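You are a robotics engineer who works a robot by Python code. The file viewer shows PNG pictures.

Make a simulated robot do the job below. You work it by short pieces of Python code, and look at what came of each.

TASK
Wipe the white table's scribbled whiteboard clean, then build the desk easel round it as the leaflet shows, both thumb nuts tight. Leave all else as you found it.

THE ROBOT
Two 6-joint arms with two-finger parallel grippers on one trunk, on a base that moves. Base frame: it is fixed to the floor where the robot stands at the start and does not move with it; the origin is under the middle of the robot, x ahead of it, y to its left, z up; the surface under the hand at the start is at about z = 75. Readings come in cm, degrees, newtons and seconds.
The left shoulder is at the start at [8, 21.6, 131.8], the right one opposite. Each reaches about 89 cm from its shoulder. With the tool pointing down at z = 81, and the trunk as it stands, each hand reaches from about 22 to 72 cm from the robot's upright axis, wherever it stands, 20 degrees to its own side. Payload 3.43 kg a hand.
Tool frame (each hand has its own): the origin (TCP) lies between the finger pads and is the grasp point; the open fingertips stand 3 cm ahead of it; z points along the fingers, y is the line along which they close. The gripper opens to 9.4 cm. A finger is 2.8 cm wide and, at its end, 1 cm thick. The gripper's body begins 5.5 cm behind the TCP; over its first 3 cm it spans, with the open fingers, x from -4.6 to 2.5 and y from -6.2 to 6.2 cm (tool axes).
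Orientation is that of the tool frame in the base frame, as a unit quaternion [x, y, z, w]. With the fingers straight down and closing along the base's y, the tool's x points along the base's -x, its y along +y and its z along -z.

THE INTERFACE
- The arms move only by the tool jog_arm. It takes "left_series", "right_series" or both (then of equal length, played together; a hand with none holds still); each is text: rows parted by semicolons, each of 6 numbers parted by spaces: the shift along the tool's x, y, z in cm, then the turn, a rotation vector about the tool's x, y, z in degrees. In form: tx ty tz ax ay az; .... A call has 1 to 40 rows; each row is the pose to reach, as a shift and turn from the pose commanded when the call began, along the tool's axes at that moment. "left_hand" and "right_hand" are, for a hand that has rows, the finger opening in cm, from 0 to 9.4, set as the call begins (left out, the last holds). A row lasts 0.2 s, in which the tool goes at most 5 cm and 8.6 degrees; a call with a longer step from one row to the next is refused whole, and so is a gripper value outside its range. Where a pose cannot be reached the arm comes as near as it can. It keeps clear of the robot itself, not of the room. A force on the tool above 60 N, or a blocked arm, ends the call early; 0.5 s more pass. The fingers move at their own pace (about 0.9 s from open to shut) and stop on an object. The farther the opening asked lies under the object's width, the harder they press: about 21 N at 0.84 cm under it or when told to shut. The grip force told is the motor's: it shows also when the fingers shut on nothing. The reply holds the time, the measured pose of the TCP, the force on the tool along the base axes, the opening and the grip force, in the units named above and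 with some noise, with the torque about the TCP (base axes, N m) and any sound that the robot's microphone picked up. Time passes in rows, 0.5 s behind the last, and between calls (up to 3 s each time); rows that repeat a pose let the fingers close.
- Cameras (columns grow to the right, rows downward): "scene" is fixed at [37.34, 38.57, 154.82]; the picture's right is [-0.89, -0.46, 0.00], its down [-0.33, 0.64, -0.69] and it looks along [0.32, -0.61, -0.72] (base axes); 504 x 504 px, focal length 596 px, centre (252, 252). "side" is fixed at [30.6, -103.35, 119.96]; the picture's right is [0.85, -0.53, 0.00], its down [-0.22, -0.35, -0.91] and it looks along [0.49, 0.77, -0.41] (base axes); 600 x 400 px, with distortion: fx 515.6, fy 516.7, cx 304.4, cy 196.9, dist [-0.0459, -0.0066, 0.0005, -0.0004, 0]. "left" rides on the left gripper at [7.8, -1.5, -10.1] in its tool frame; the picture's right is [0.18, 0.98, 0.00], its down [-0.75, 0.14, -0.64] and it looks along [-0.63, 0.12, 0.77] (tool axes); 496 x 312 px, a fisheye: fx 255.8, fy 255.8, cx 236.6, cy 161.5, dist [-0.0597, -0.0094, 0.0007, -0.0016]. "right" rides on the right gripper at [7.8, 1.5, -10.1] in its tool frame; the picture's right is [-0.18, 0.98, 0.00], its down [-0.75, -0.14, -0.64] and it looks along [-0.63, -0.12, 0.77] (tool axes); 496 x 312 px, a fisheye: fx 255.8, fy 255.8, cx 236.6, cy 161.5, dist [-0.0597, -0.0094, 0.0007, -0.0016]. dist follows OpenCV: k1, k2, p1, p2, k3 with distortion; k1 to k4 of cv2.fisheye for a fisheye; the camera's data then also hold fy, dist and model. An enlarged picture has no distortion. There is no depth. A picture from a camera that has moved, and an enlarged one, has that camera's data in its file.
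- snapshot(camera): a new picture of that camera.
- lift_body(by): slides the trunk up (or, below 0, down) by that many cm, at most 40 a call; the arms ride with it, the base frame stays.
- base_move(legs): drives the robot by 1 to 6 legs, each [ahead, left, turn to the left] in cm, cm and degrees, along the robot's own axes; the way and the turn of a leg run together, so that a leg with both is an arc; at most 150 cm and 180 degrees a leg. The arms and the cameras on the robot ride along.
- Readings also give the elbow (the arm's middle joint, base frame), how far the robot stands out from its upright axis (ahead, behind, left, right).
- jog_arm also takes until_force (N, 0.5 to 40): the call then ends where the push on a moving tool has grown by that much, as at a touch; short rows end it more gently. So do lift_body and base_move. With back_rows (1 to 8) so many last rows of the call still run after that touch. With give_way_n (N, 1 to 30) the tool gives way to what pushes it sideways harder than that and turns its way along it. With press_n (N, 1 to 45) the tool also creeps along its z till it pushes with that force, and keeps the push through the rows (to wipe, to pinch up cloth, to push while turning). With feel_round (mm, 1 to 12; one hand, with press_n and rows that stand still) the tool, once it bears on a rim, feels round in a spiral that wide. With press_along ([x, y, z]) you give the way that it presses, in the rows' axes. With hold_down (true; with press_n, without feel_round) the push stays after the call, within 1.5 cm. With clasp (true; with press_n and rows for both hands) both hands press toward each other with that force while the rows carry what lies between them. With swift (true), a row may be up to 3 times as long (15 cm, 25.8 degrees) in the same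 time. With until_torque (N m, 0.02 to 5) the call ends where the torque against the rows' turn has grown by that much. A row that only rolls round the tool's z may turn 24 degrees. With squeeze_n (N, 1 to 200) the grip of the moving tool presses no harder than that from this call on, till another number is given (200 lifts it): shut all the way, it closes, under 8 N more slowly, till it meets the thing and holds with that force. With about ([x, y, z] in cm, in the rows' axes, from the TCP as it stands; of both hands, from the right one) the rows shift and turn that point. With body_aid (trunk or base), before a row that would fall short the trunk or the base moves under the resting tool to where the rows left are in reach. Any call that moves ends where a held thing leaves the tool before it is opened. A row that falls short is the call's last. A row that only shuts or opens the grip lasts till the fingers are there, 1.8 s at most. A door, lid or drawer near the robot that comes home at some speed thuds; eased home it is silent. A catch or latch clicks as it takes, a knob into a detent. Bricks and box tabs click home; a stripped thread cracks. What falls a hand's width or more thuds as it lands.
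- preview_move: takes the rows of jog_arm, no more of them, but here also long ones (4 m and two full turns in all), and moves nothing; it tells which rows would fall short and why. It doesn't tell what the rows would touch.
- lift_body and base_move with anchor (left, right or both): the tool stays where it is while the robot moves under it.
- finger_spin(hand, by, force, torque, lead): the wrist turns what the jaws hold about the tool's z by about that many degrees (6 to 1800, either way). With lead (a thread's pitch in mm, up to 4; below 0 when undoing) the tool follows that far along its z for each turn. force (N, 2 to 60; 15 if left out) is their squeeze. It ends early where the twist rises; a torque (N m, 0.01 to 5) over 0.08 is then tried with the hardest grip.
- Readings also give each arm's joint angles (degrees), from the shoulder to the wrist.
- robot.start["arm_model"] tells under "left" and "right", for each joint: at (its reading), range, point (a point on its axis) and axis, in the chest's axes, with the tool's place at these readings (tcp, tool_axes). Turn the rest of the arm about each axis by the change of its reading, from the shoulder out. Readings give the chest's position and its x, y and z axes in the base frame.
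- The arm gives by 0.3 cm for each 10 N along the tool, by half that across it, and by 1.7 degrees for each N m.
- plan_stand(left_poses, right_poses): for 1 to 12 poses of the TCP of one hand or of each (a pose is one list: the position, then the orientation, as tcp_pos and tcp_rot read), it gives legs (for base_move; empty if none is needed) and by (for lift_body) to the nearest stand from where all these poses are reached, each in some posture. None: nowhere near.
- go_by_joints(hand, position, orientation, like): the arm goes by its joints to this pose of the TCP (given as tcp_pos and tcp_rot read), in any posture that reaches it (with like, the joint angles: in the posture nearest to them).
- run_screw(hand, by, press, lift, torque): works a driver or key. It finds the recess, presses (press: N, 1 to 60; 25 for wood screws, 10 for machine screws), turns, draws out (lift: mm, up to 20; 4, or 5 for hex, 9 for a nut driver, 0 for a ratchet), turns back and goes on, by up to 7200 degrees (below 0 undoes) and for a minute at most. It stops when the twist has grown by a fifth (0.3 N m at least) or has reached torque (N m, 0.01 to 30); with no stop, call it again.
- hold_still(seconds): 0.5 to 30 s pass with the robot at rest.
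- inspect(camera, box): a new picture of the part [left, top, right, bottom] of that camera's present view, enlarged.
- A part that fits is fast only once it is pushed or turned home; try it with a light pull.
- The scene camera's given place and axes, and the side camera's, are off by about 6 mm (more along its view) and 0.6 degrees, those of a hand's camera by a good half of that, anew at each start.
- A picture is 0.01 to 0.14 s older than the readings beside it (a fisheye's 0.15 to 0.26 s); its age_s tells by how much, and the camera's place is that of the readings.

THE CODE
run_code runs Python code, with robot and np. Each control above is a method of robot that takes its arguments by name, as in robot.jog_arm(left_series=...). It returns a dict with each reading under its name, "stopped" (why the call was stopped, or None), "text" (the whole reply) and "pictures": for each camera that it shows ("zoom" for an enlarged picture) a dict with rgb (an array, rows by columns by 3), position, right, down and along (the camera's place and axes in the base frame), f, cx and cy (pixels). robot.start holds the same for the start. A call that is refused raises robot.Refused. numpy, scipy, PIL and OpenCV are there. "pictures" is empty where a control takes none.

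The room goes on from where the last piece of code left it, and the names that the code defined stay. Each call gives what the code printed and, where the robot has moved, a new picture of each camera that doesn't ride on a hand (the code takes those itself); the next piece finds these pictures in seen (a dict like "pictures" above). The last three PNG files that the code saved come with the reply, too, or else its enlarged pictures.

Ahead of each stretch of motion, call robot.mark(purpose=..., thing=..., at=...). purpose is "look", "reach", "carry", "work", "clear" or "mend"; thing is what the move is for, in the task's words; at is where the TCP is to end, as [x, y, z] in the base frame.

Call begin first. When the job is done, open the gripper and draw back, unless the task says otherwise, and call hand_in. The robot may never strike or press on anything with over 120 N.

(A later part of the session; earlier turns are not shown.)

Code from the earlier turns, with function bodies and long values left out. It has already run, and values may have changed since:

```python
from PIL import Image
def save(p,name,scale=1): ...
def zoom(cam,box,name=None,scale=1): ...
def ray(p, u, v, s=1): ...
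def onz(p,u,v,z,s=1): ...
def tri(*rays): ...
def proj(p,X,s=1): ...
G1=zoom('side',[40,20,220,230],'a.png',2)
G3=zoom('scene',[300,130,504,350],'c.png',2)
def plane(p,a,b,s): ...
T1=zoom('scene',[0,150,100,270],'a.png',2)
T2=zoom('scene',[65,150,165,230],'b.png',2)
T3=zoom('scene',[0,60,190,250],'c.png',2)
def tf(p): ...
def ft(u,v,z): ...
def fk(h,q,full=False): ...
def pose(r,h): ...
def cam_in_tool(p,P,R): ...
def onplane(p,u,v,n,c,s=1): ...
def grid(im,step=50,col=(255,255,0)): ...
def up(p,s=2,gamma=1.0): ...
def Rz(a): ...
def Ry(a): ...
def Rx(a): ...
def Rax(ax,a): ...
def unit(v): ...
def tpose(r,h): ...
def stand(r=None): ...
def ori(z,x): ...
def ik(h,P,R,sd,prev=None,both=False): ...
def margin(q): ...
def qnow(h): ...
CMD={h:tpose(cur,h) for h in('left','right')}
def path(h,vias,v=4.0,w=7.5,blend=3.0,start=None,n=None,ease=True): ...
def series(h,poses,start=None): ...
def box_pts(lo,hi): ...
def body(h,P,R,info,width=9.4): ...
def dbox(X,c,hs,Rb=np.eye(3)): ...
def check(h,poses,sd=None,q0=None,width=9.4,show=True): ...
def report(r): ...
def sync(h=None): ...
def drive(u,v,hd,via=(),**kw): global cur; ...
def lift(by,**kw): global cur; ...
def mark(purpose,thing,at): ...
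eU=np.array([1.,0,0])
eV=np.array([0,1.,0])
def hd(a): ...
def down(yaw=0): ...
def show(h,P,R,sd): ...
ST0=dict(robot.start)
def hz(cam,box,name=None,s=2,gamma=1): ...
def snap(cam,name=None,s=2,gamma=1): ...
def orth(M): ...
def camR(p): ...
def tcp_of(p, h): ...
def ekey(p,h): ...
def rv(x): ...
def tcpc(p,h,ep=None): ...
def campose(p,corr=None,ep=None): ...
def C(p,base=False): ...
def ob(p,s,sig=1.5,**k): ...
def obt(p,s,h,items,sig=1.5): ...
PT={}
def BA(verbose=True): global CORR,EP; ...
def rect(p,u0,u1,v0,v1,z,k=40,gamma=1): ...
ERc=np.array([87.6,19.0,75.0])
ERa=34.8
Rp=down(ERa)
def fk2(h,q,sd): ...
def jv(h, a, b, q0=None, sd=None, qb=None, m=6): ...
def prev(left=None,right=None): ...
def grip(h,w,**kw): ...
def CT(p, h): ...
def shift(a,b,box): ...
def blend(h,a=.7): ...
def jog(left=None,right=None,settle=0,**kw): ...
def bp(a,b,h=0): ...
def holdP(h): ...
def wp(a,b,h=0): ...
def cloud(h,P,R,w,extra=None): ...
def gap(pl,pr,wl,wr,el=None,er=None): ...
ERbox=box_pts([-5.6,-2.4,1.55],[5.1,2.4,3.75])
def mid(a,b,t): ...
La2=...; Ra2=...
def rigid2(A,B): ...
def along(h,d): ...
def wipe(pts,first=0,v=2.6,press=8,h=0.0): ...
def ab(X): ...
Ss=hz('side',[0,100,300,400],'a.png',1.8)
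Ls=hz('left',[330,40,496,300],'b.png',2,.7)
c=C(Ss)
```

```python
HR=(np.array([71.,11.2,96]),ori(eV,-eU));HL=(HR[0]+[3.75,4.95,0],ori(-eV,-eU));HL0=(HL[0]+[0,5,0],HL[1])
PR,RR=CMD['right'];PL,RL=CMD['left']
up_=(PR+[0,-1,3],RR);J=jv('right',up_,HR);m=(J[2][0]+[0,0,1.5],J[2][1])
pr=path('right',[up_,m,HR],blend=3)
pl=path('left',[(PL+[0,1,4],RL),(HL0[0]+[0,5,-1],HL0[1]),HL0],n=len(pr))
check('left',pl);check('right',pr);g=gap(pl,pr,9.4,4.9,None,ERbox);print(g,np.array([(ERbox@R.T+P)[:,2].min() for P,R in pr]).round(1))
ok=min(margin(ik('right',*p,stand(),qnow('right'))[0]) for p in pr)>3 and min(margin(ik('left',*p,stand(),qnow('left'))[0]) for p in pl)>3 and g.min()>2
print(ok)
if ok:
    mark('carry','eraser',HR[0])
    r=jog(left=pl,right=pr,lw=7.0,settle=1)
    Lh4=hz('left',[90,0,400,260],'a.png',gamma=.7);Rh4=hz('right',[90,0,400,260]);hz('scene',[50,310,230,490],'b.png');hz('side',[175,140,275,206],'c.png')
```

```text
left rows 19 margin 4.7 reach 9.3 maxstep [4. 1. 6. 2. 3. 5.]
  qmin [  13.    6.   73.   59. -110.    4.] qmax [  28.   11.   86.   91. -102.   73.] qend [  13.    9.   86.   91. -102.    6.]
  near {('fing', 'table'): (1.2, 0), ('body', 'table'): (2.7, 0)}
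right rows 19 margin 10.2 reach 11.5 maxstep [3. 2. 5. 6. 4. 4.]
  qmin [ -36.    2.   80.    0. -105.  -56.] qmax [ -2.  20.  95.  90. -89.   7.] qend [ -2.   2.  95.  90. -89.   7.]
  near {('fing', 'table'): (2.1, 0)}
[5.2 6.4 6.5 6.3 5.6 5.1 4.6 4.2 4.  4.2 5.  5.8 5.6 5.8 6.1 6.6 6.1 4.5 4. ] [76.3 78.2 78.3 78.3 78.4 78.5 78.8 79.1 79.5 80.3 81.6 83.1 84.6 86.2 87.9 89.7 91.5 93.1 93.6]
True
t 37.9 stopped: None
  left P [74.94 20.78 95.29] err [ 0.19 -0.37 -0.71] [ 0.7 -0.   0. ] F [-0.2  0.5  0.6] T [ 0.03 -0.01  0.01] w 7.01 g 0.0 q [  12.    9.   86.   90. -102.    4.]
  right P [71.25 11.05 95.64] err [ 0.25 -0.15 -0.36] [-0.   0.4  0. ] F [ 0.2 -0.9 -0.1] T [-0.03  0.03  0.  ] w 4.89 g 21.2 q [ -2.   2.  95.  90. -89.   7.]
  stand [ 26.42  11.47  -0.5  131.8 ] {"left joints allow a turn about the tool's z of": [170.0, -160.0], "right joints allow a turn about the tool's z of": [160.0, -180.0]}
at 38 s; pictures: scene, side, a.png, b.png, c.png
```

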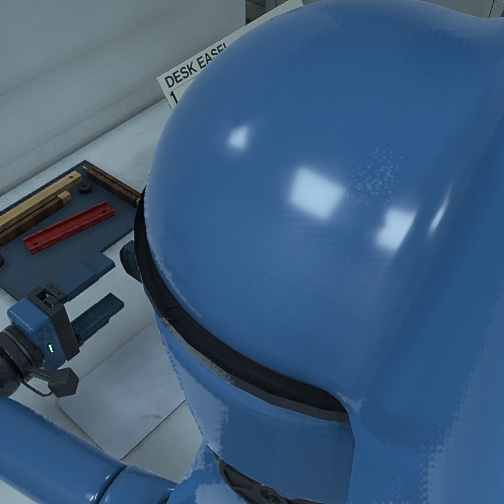

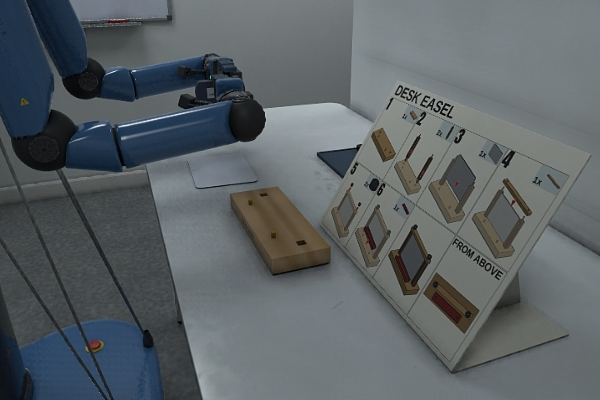

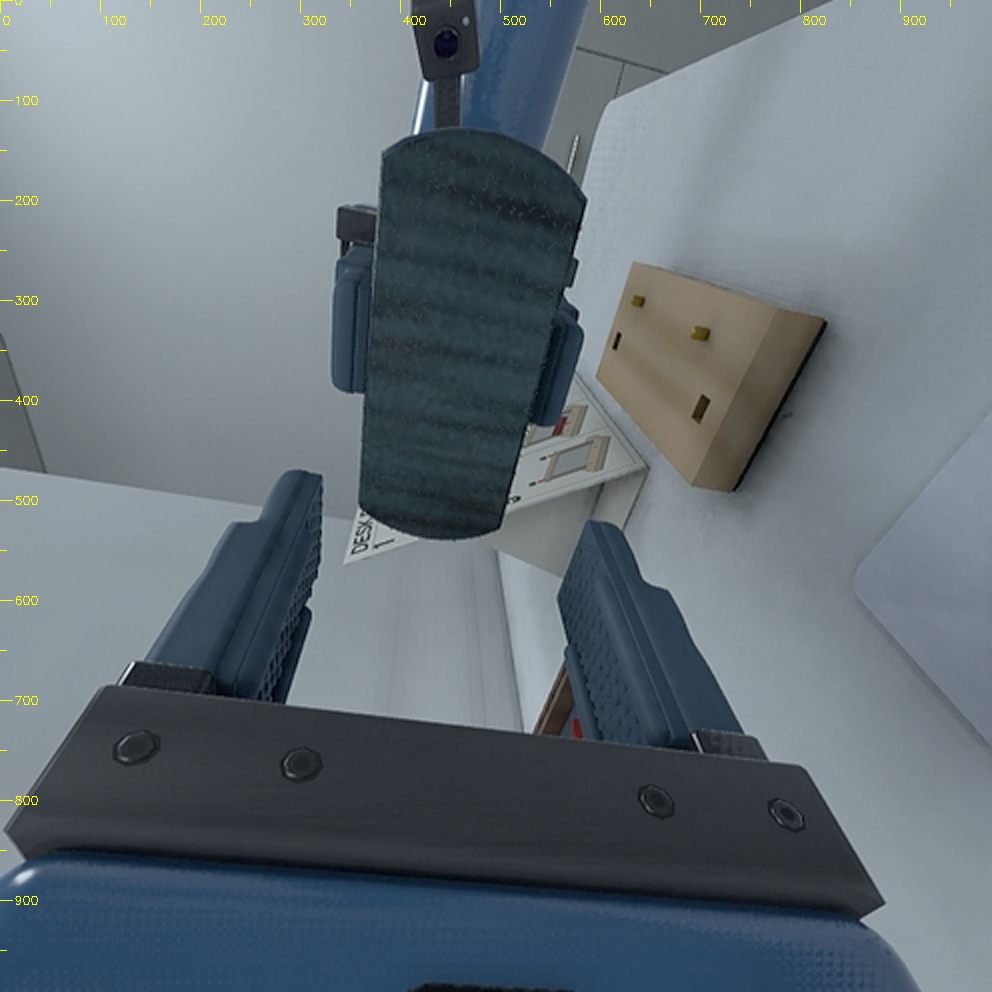

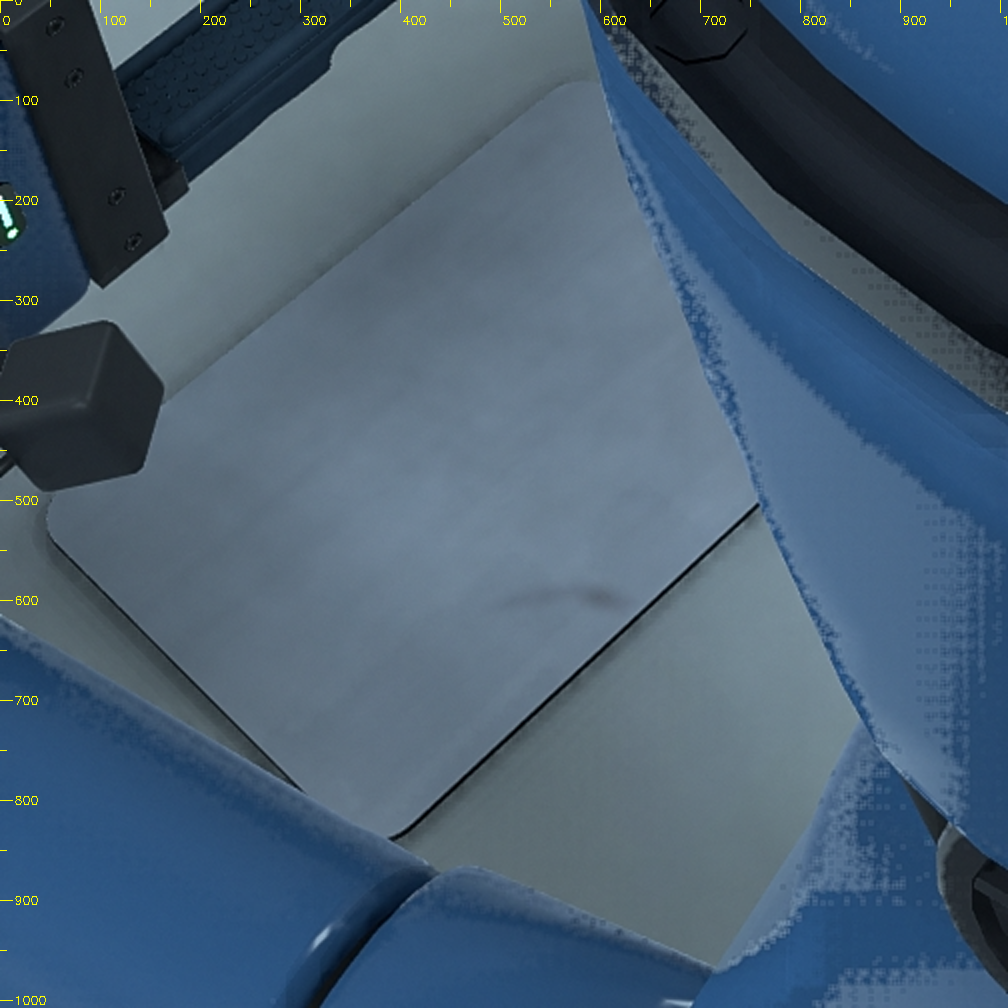

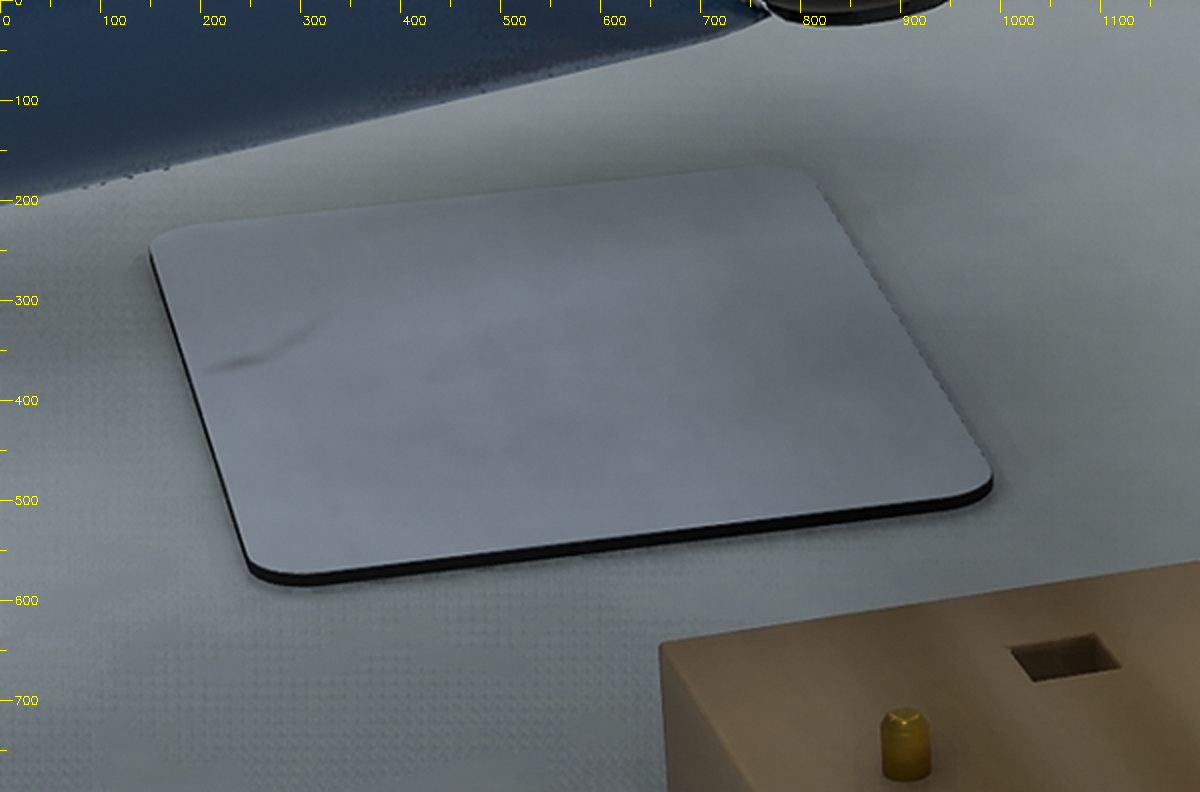

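```python
sync()
c=CT(Rh4,'right')
PR,RR=CMD['right'];cl=CT(Lh4,'right')
print(np.array([onplane(cl,*uv,[0,0,1],3.75,2) for uv in[(383,153),(586,199),(500,528),(359,503)]]))
HL=(PR+RR@[-3.75,0,4.95],RR@Rx(180))
mark('reach','eraser',HL[0])
r=jog(left=path('left',[HL],v=2.5))
r=grip('left',0)
Lh5=hz('left',[90,0,400,260],'a.png',gamma=.7)
```

```text
[[ 4.16  2.51  3.75]
 [ 4.18 -2.25  3.75]
 [-4.69 -2.28  3.75]
 [-4.56  2.51  3.75]]
t 39.1 stopped: None
  left P [75.02 16.22 95.59] err [ 0.02  0.22 -0.02] [-0.   0.2 -0.2] F [-0.1  0.7 -0.2] T [ 0.05 -0.02 -0.01] w 7.01 g 0.1 q [  6.   8.  87.  90. -95.   6.]
  right P [71.23 11.05 95.63] err [-0.02 -0.   -0.01] [-0.1 -0.2  0. ] F [-1.2  0.7  0.9] T [0.04 0.02 0.02] w 4.89 g 21.0 q [ -2.   2.  95.  90. -89.   7.]
  stand [ 26.41  11.46  -0.5  131.8 ] {"left joints allow a turn about the tool's z of": [170.0, -160.0]}
t 40.3 stopped: None
  left P [74.91 16.19 95.58] err [-0.1   0.03 -0.02] [ 0.  -0.   0.2] F [ 1.6 -1.3  1.8] T [ 0.   -0.01  0.03] w 4.91 g 21.4 q [  6.   8.  87.  91. -95.   6.]
  right P [71.21 11.09 95.59] err [-0.02  0.04 -0.04] [-0.1  0.1  0.2] F [ 0.6  0.3 -0.9] T [-0.08  0.02  0.01] w 4.89 g 21.3 q [ -2.   2.  95.  90. -89.   7.]
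  stand [ 26.41  11.45  -0.5  131.8 ] {'left_mean force': [0.13, -0.26, 1.12], 'right_mean force': [-0.11, 0.41, -0.09], "left joints allow a turn about the tool's z of": [170.0, -160.0]}
at 40 s; pictures: scene, side, a.png
```

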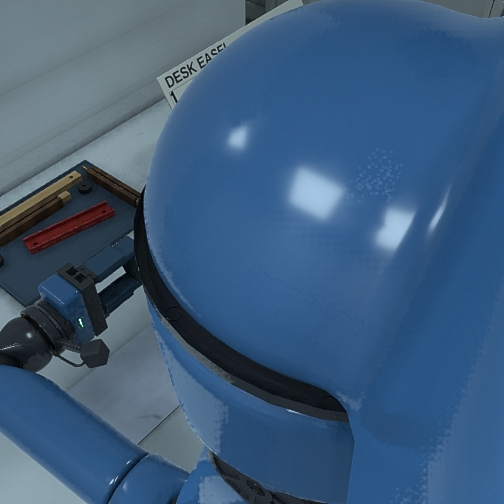

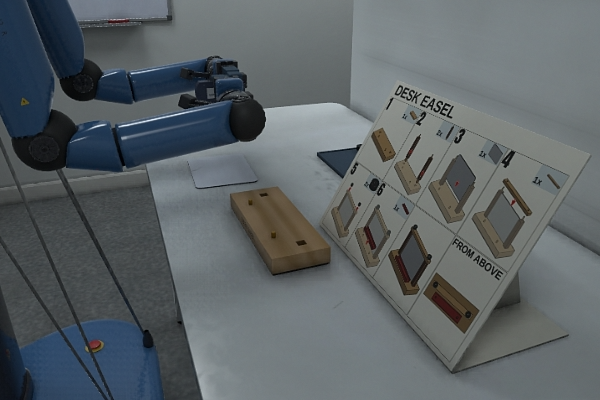

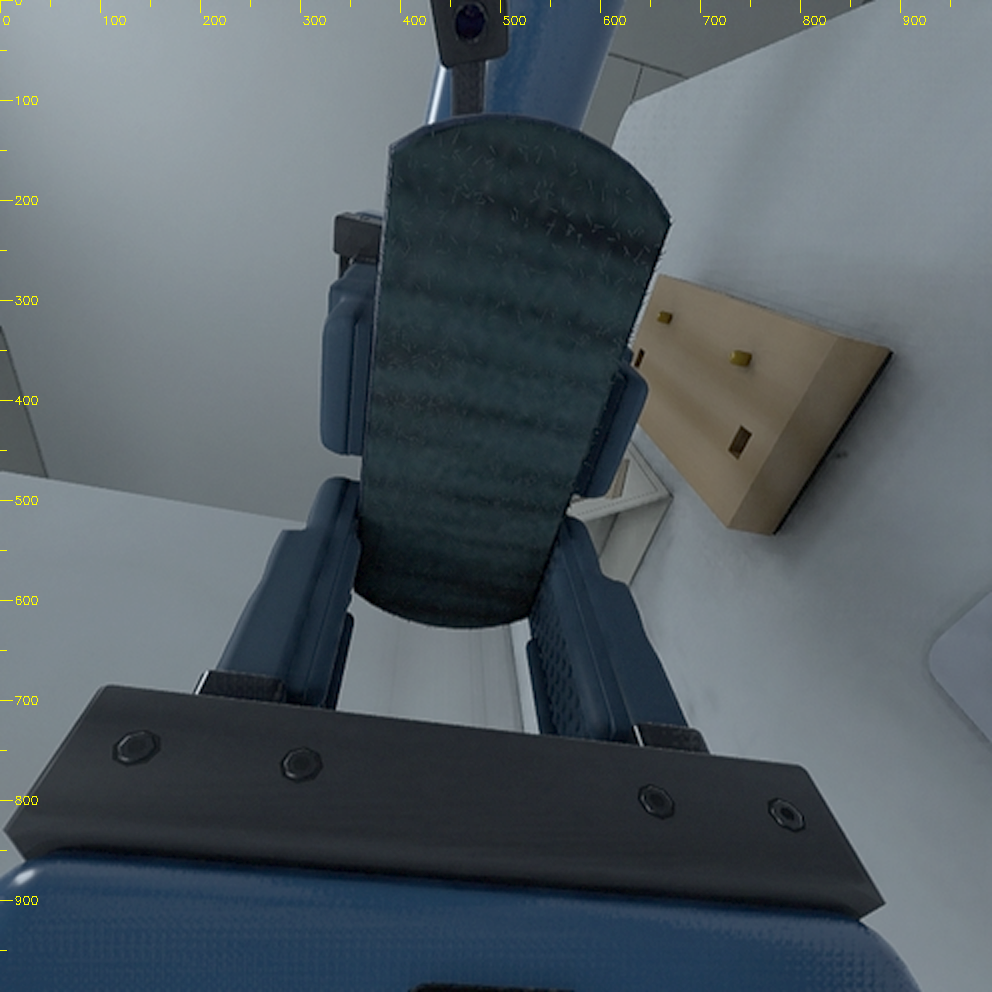

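```python
PR,RR=CMD['right'];PL,RL=CMD['left']
Pp=ERc+3.5*hd(ERa)+[0,0,3.42]
pr=[CMD['right']]*3+path('right',[(PR+[0,-5,0],RR),(np.array([68.4,-4.9,96]),RR)])
pl=[CMD['left']]*5+path('left',[(Pp+[-1,0,6],Rp),(Pp+[0,0,2],Rp),(Pp,Rp)],blend=2)
check('left',pl,width=5);check('right',pr);ERl=box_pts([-1.9,-2.4,1.2],[8.9,2.4,3.4])
print(gap(pl,pr,4.9,7,ERl,None),np.array([(ERl@R.T+P)[:,2].min() for P,R in pl]).round(1))
mark('carry','eraser',Pp)
r=jog(left=pl,right=pr,rw=9.4,settle=1)
hz('left',[90,0,400,260],'a.png',gamma=.7);
```

```text
left rows 21 margin 16.4 reach 2.4 maxstep [ 2.  4. 12.  7.  8.  4.]
  qmin [-12.   8.  43.   0. -99.   6.] qmax [  6.  40.  93.  91. -83.  47.] qend [-12.  40.  43.   0. -83.  47.]
  near {('fing', 'table'): (0.4, 20)}
right rows 9 margin 1.1 reach 16.6 maxstep [6. 0. 0. 1. 6. 0.]
  qmin [  -2.    2.   94.   90. -114.    7.] qmax [ 23.   3.  95.  93. -89.   8.] qend [  23.    3.   94.   93. -114.    8.]
  near {}
[ 1.1  1.1  1.1  0.9  3.2  6.9 10.5 13.6 14.3 14.1 14.3 14.7 15.4 16.3 17.5 18.8 19.1 19.1 19.3 19.6 19.7] [93.2 93.2 93.2 93.2 93.2 92.8 91.7 90.5 89.2 88.1 87.  86.  85.1 84.2 83.4 82.7 82.  81.4 79.3 76.1 75. ]
t 45.8 stopped: None
  left P [90.42 20.93 78.49] err [-0.06 -0.07  0.07] [-0.2  0.1 -0. ] F [0.  0.3 0.4] T [-0.03  0.09 -0.02] w 4.91 g 20.5 q [-12.  40.  44.   0. -84.  47.]
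  right P [68.34 -4.77 96.07] err [-0.06  0.13  0.07] [-0.2 -0.2 -0.2] F [-1.1  0.2  0. ] T [-0.04 -0.05  0.  ] w 9.4 g 0.1 q [  24.    2.   95.   93. -114.    8.]
  stand [ 26.4   11.44  -0.5  131.8 ] {"left joints allow a turn about the tool's z of": [220.0, -120.0], "right joints allow a turn about the tool's z of": [160.0, -180.0]}
at 46 s; pictures: scene, side, a.png
```

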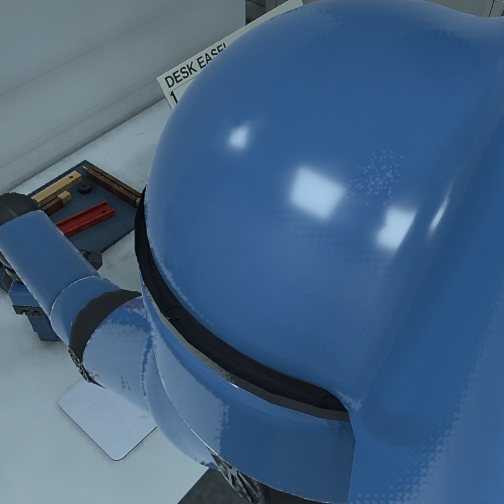

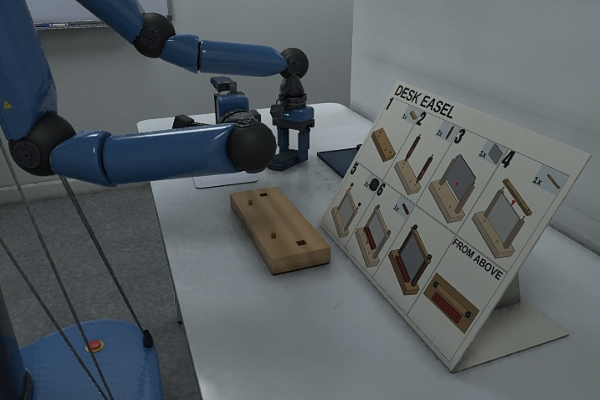

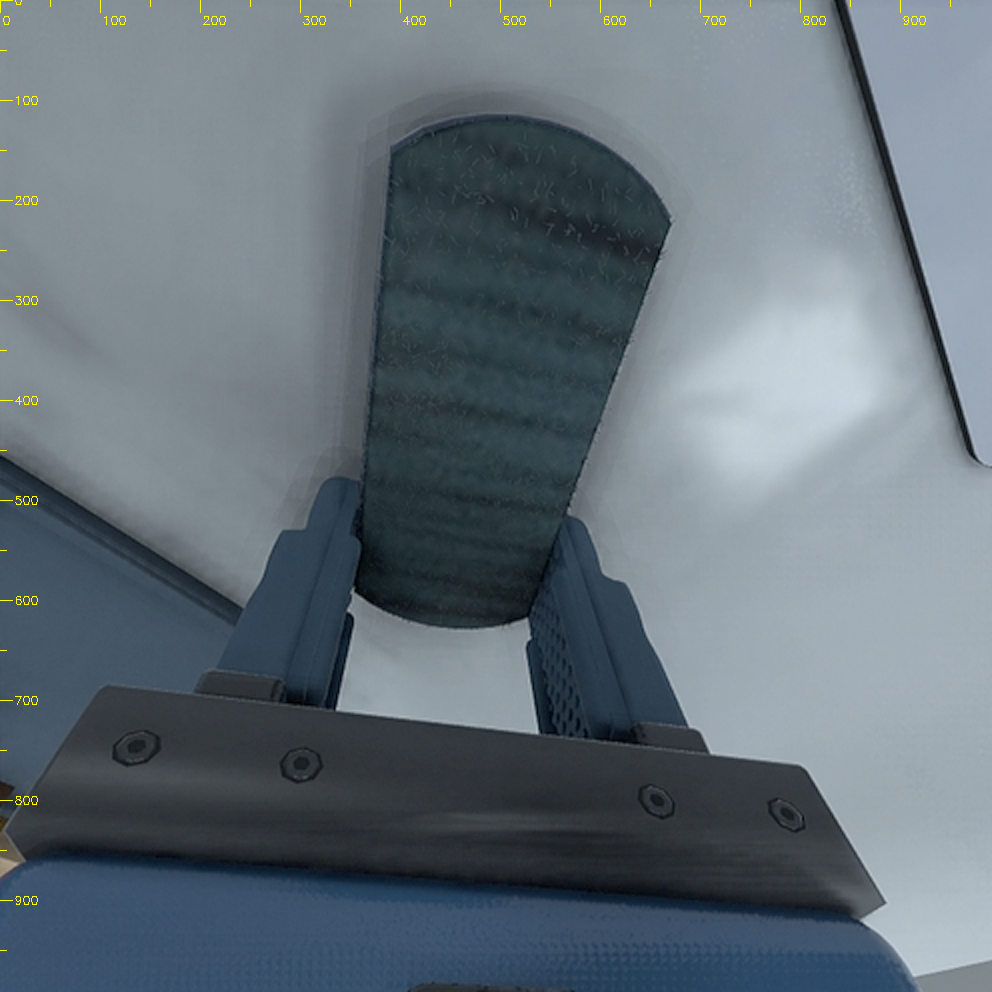

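```python
def tilt(yaw,pitch): return Rz(yaw)@Ry(-pitch)@down(0)
Hv=(np.array([99.,12,87]),tilt(-5,18))
print(Hv[1][:,2])
pl=[CMD['left']]*3+path('left',[(CMD['left'][0]+[0,0,5.5],Rp),Hv])
q=check('left',pl)
S2=np.array([32,8,-55,131.8])
for t in np.linspace(0,1,5):
    sd=stand()+(S2-stand())*t;q=check('left',[Hv],sd=sd,q0=q,show=False);print(q.round(),round(ik('left',*Hv,sd)[1]['reach'],1))
mark('clear','eraser',Hv[0])
r=jog(left=pl,lw=6.6,settle=1)
Lt1=hz('left',[60,20,420,220],'a.png',gamma=.8)
```

```text
[ 0.31 -0.03 -0.95]
left rows 12 margin 23.0 reach 1.8 maxstep [1. 2. 7. 1. 6. 5.]
  qmin [-19.  38.  39.  -5. -92.  15.] qmax [-12.  49.  55.   0. -71.  47.] qend [-19.  49.  39.  -5. -71.  15.]
  near {('fing', 'table'): (0.5, 2)}
[-19.  49.  39.  -5. -71.  15.] 1.8
[ -4.  33.  69.  -4. -85.  13.] 8.2
[ 13.  22.  88.  -3. -91.  10.] 14.1
[ 32.  13. 100.  -1. -95.   4.] 19.0
[ 53.   7. 108.   1. -97.  -3.] 22.3
t 49.1 stopped: None
  left P [99.16 12.   86.88] err [ 0.16 -0.   -0.12] [ 0.1  0.2 -0. ] F [-0.3  0.  -0.6] T [-0.01 -0.   -0.01] w 6.61 g 0.1 q [-19.  50.  38.  -5. -70.  15.]
  right P [68.35 -4.77 96.07] err [-0.01  0.04  0.02] [-0.  -0.1 -0.1] F [-0.6 -0.7  0.8] T [ 0.02 -0.03  0.02] w 9.4 g 0.0 q [  24.    2.   95.   93. -114.    8.]
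  stand [ 26.42  11.44  -0.5  131.8 ] {"left joints allow a turn about the tool's z of": [180.0, -150.0]}
at 49 s; pictures: scene, side, a.png
```

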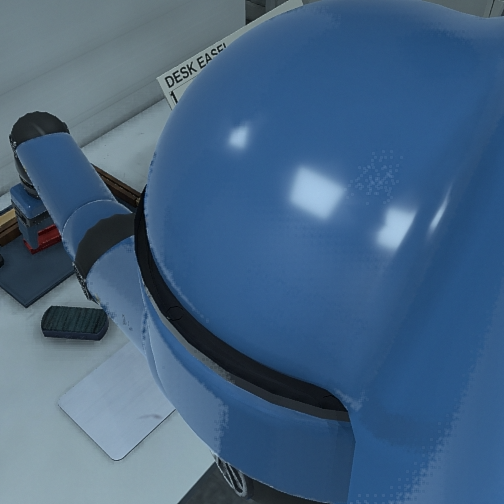

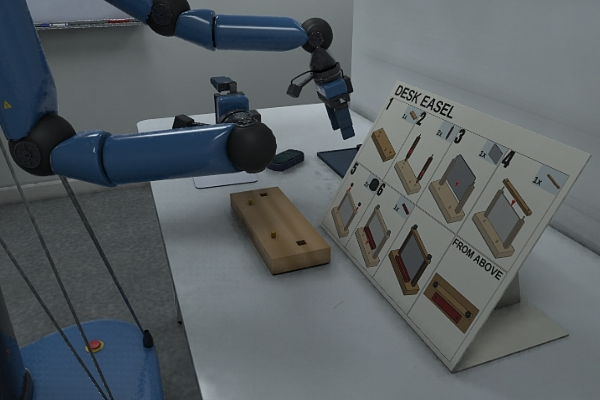

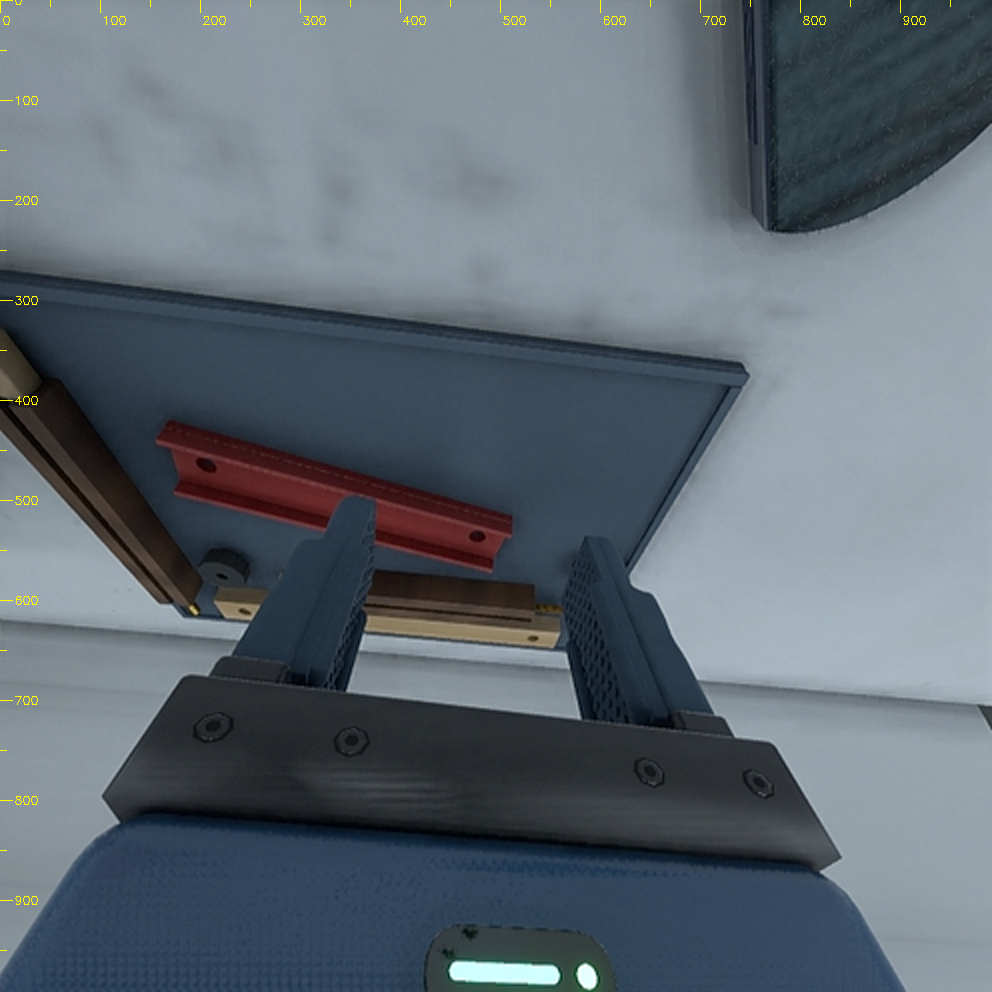

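```python
Lt2=hz('left',[30,70,140,200],'a.png',gamma=.7)
Lt3=hz('left',[200,125,300,205],'b.png',gamma=.7)
Lt4=hz('left',[75,100,165,195],'c.png',gamma=.7)
```

```text
at 49 s; pictures: a.png, b.png, c.png
```

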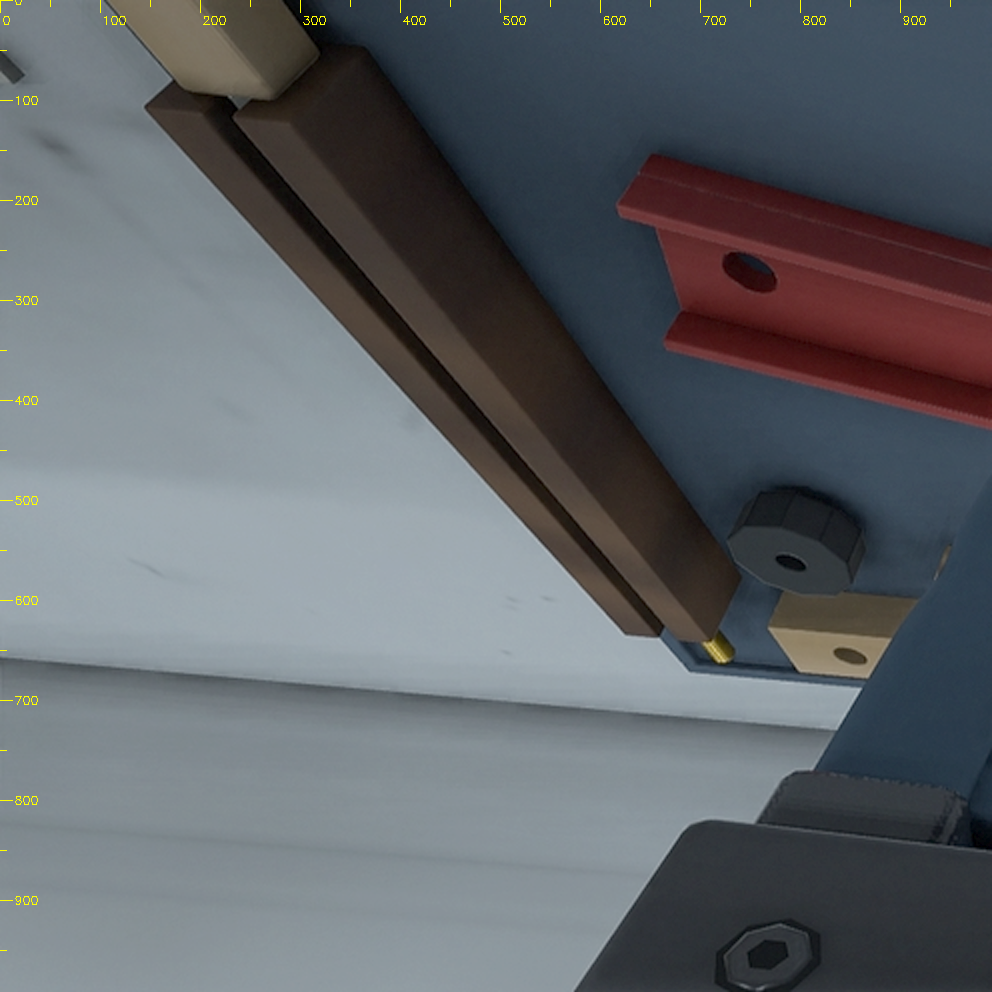

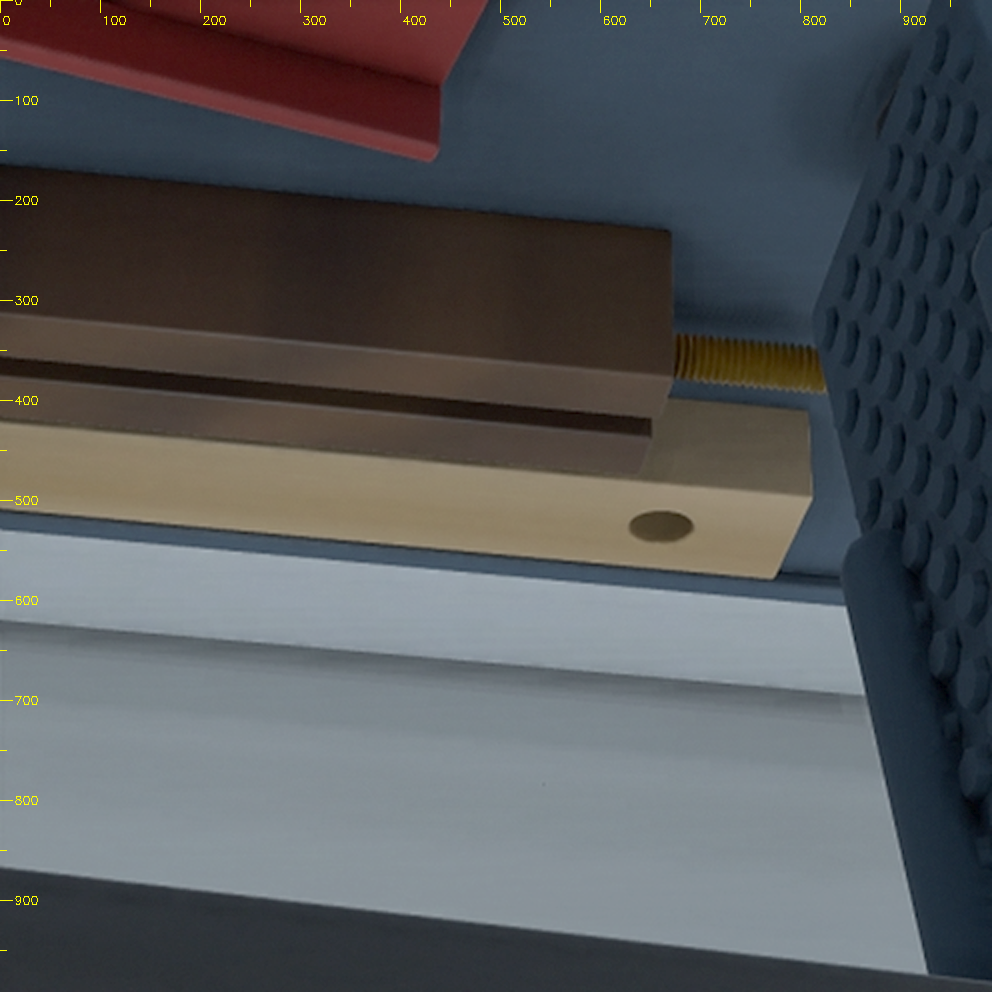

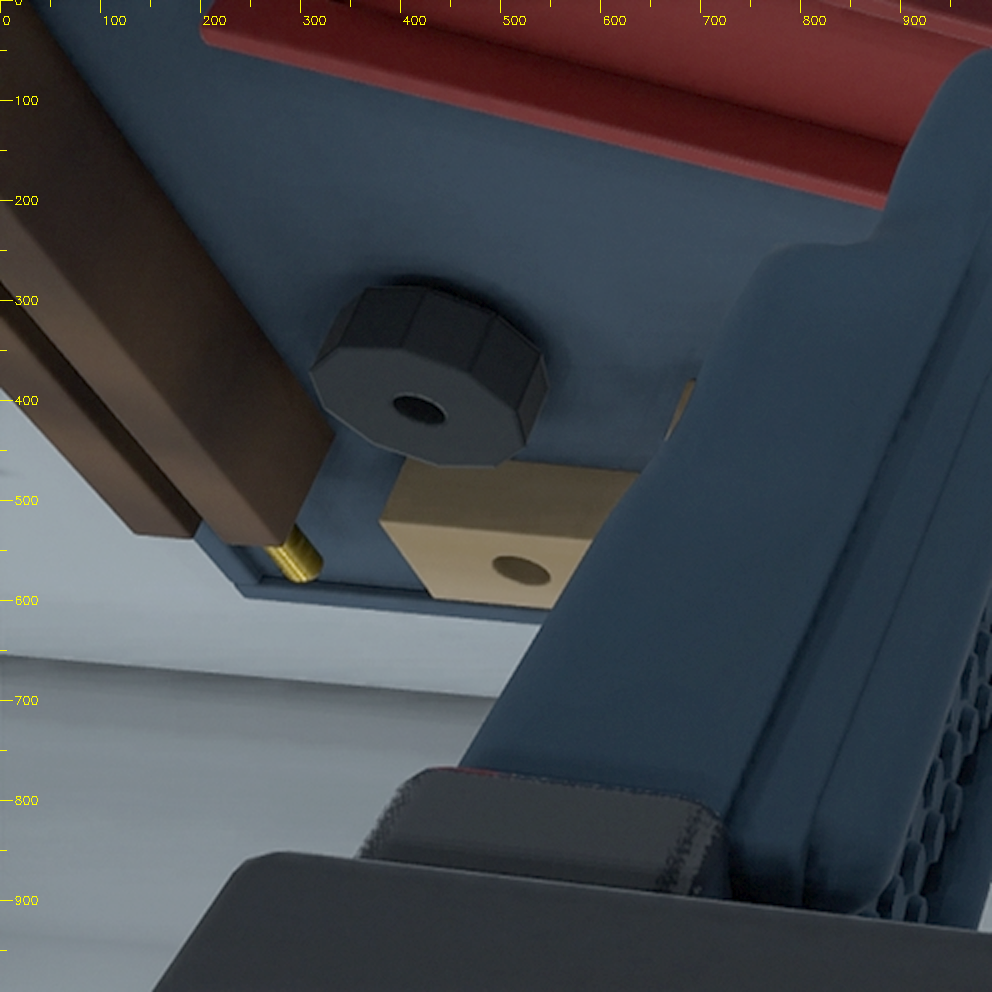

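```python
ob(Lt2,2,2,pA_nr=(145,107),pA_nl=(293,124),pA_nlb=(364,47),pA_fl=(707,641),pA_fr=(624,633),pA_flb=(741,578),lg_nr=(618,203),lg_nrb=(651,153),lgh_r=(750,272))
ob(T2,2,2,pA_fr=(289,251),pA_flb=(227,384),lgh_r=(392,724),bar_nr=(166,354))
ob(Lt4,2,3,nut1=(419,409),barh=(521,570),bar_nr=(380,520))
ob(Lt3,2,3,pB_lnb=(671,231));ob(T1,2,2,pB_lnb=(15,815),lgh_l=(298,789));ob(Lt1,2,1.5,lgh_l=(478,537))
ob(La2,2,1.5,holeL=(364,157));ob(Ra2,2,2,c_fl=(105,222),c_nl=(574,84))
BA()
for k in PT:
    if k[0] not in 'se':print(k,PT[k].round(2))
c2=C(T2);l2=C(Lt2);l3=C(Lt3);c1=C(T1)
zt_=(PT['pA_nl'][2]+PT['pA_fl'][2]+PT['pA_nr'][2]+PT['pA_fr'][2])/4;zf=(PT['pA_nlb'][2]+PT['pA_flb'][2])/2;print(zt_,zf)
print('groove A',onz(c2,725,582,zt_,2),onz(c2,742,570,zt_,2),onz(l2,233,118,zt_,2),onz(l2,203,114,zt_,2))
print('B',[onz(l3,*uv,zt_,2) for uv in[(674,377),(659,419),(652,436),(641,476),(0,314),(0,420)]],[onz(c1,*uv,zt_,2) for uv in[(522,407),(466,368)]],onz(c1,541,476,zf,2))
zb=PT['barh'][2];print('bar',[onz(l3,*uv,zb,2) for uv in[(661,526),(812,497),(775,579),(629,526),(693,526),(0,508)]],onz(l3,808,411,zf,2))
print('tenon',[onz(c2,*uv,zt_-.33,2) for uv in[(792,659),(845,622),(766,574),(716,610)]],onz(c2,803,708,zf+.33,2))
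Image.fromarray(rect(T3,95,122,-12,14,76.2,36,.7)).save('a.png')
```

```text
rms 0.48
  big side ('railt', 'right', -1, -1) [0.1 2.9]
scene [-0.08  0.21  0.15 -0.15  0.08  0.03]
side [-0.1   0.08 -1.6  -0.22 -0.08  0.08]
left [ 0.08 -0.    0.09 -0.41  0.19  0.19]
right [-0.42  0.28 -0.08  0.12  0.03  0.06]
('left', np.float64(46.56), np.float64(24.13), np.float64(86.03)) [-0. -0. -0. -0. -0.  0.]
('left', np.float64(70.96), np.float64(11.11), np.float64(78.66)) [ 0.    0.01 -0.01  0.02  0.01  0.01]
('left', np.float64(78.85), np.float64(18.85), np.float64(86.09)) [ 0.09  0.   -0.03  0.06  0.    0.03]
('left', np.float64(99.44), np.float64(-9.4), np.float64(86.88)) [-0.06  0.01 -0.03  0.02  0.02  0.01]
('right', np.float64(47.96), np.float64(-22.08), np.float64(86.13)) [-0.07 -0.01  0.    0.01 -0.02  0.01]
('right', np.float64(70.05), np.float64(-26.53), np.float64(86.15)) [ 0.1   0.06  0.04  0.01 -0.03 -0.01]
('right', np.float64(73.11), np.float64(-6.65), np.float64(79.83)) [-0.01 -0.07  0.04 -0.02 -0.   -0.01]
barh [116.61  -3.75  76.96]
c_fl [79.38 -1.1  78.26]
c_fr [ 80.21 -28.14  78.24]
c_nl [69.26 -1.41 78.3 ]
c_nr [ 70.07 -28.39  78.24]
holeL [75.54 -4.28 78.32]
holeR [ 76.13 -25.14  78.28]
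lg_nr [102.25  -2.61  77.12]
lg_nrb [102.32  -2.69  75.62]
nut1 [112.31  -3.65  77.08]
pA_fl [115.13  -6.56  77.82]
pA_nl [100.93  -6.64  77.71]
pA_nlb [100.89  -6.63  75.62]
pA_nr [100.84  -8.69  77.81]
pinL [71.92 -7.8  79.34]
pinR [ 72.34 -21.85  79.34]
bar_nr [115.48  -5.51  76.97]
lgh_l [107.04  12.22  76.45]
lgh_r [104.38  -1.68  76.05]
pA_flb [115.14  -6.52  75.73]
pA_fr [115.22  -8.75  77.76]
pB_lnb [111.71  16.39  75.88]
77.77482946511516 75.67706807014454
groove A [100.85  -7.38  77.77] [100.85  -7.83  77.77] [100.9   -7.46  77.77] [100.89  -7.9   77.77]
B [array([112.01,  16.46,  77.77]), array([112.92,  16.46,  77.77]), array([113.3 ,  16.44,  77.77]), array([114.22,  16.48,  77.77]), array([112.  ,   8.61,  77.77]), array([114.27,   8.53,  77.77])] [array([111.88,   1.97,  77.77]), array([113.98,   1.94,  77.77])] [111.87   2.03  75.68]
bar [array([116.72,  17.23,  76.96]), array([115.65,  19.03,  76.96]), array([117.86,  19.06,  76.96]), array([116.79,  16.81,  76.96]), array([116.65,  17.65,  76.96]), array([117.8 ,   8.3 ,  76.96])] [115.54  19.01  75.68]
tenon [array([98.54, -6.9 , 77.44]), array([98.53, -8.28, 77.44]), array([100.72,  -8.27,  77.44]), array([100.7 ,  -6.94,  77.44])] [98.66 -7.04 76.01]
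at 49 s; pictures: a.png
```

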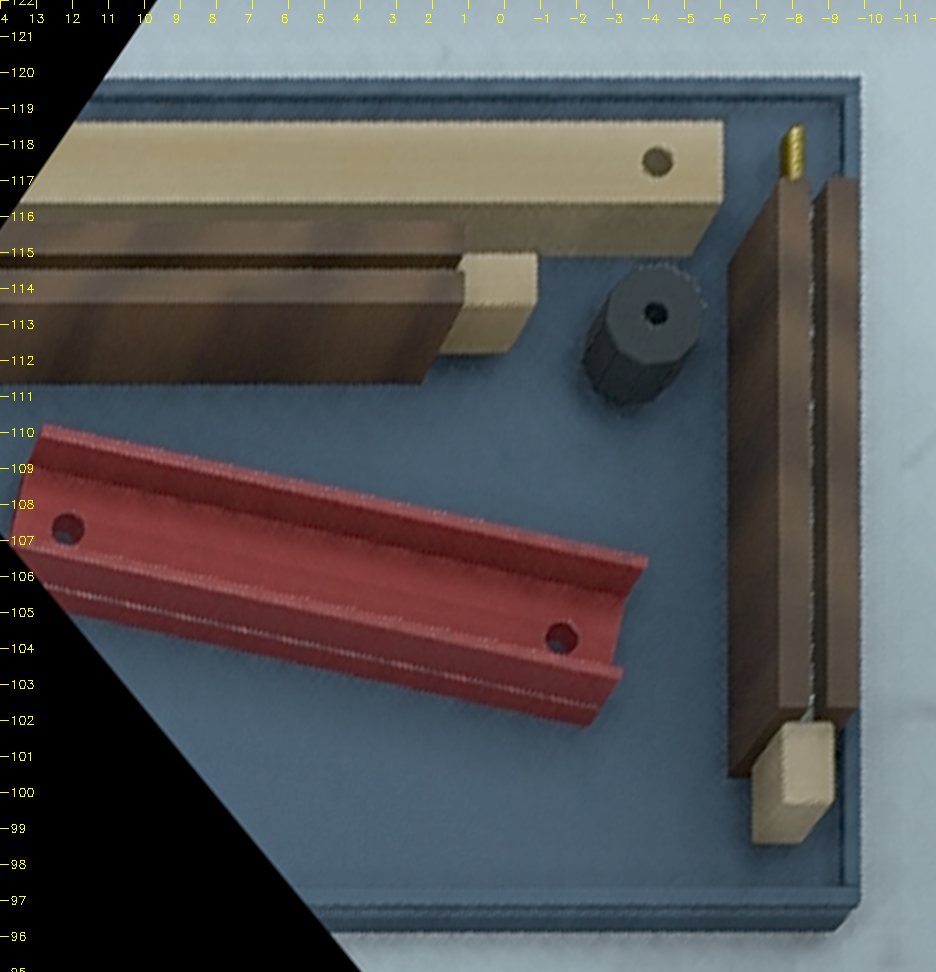

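```python
G1['tcp']=G3['tcp']={h:pose(ST0,h) for h in('left','right')}
c=CT(G1,'right')
for y in(.5,2.5):print([onplane(c,*uv,[0,1,0],y,2) for uv in[(247,427),(291,461),(327,420),(305,390)]])
c=CT(G3,'right');print([onplane(c,*uv,[0,1,0],2.5,2) for uv in[(666,560),(698,628),(792,583),(765,606)]])
mark('reach','post',Hv[0])
r=drive(32,8,-55,anchor='left');print(r['text'])
```

```text
[array([ 10.29,   0.5 , -11.45]), array([ 8.93,  0.5 , -9.78]), array([  7.28,   0.5 , -11.25]), array([  7.89,   0.5 , -12.62])]
[array([ 10.1,   2.5, -10.9]), array([ 8.71,  2.5 , -9.18]), array([  7.02,   2.5 , -10.7 ]), array([  7.64,   2.5 , -12.1 ])]
[array([  6.74,   2.5 , -11.77]), array([ 8.17,  2.5 , -9.59]), array([ 10.17,   2.5 , -12.49]), array([  9.7,   2.5, -11.3])]
legs [[6.79, -0.46, -54.5]]
t 57.6 stopped: None
  left P [99.05 10.48 86.83] err [0. 0. 0.] [0. 0. 0.] F [-0.1  0.3 -0.9] T [ 0.01  0.01 -0.03] w 6.61 g 0.1 q [ 53.   7. 108.   1. -97.  -3.]
  right P [ 42.08 -35.81  96.  ] err [0. 0. 0.] [0. 0. 0.] F [-0.7 -0.2 -0.6] T [-0.03 -0.03 -0.01] w 9.4 g 0.1 q [  24.    2.   95.   93. -114.    8.]
  stand [ 31.89   8.03 -56.   131.81] {}
time: 57.6
left_tcp_pos: [99.01, -10.86, 86.83]
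left_tcp_rot: [0.159, 0.975, -0.025, 0.156]
left_ft_force: [0.0, 0.3, -0.9]
left_torque: [0.01, 0.01, -0.03]
left_width: 6.61
left_grip_force: 0.1
left_joint angles: [52.9, 6.9, 0.0, 108.1, 1.0, -96.8, -2.7]
left_elbow: [63.3, -0.6, 96.38]
right_tcp_pos: [33.49, -43.95, 96.0]
right_tcp_rot: [0.397, 0.586, 0.586, 0.394]
right_ft_force: [-0.7, -0.1, -0.6]
right_torque: [-0.03, -0.02, -0.01]
right_width: 9.4
right_grip_force: 0.1
right_joint angles: [23.5, 2.5, 0.0, 94.8, 93.0, -113.7, 8.2]
right_elbow: [15.53, -19.52, 96.01]
trunk travel left (down, up): [-65.0, 19.0]
robot x, y, heading: [32.7, 0.89, -68.3]
stands out: [46.7, 39.1, 61.5, 40.9]
chest position: [32.87, 1.05, 131.81]
chest axes: [[0.3683, -0.9297, -0.0002], [0.9297, 0.3683, -0.0001], [0.0002, -0.0002, 1.0]]
at 58 s; pictures: scene, side
```

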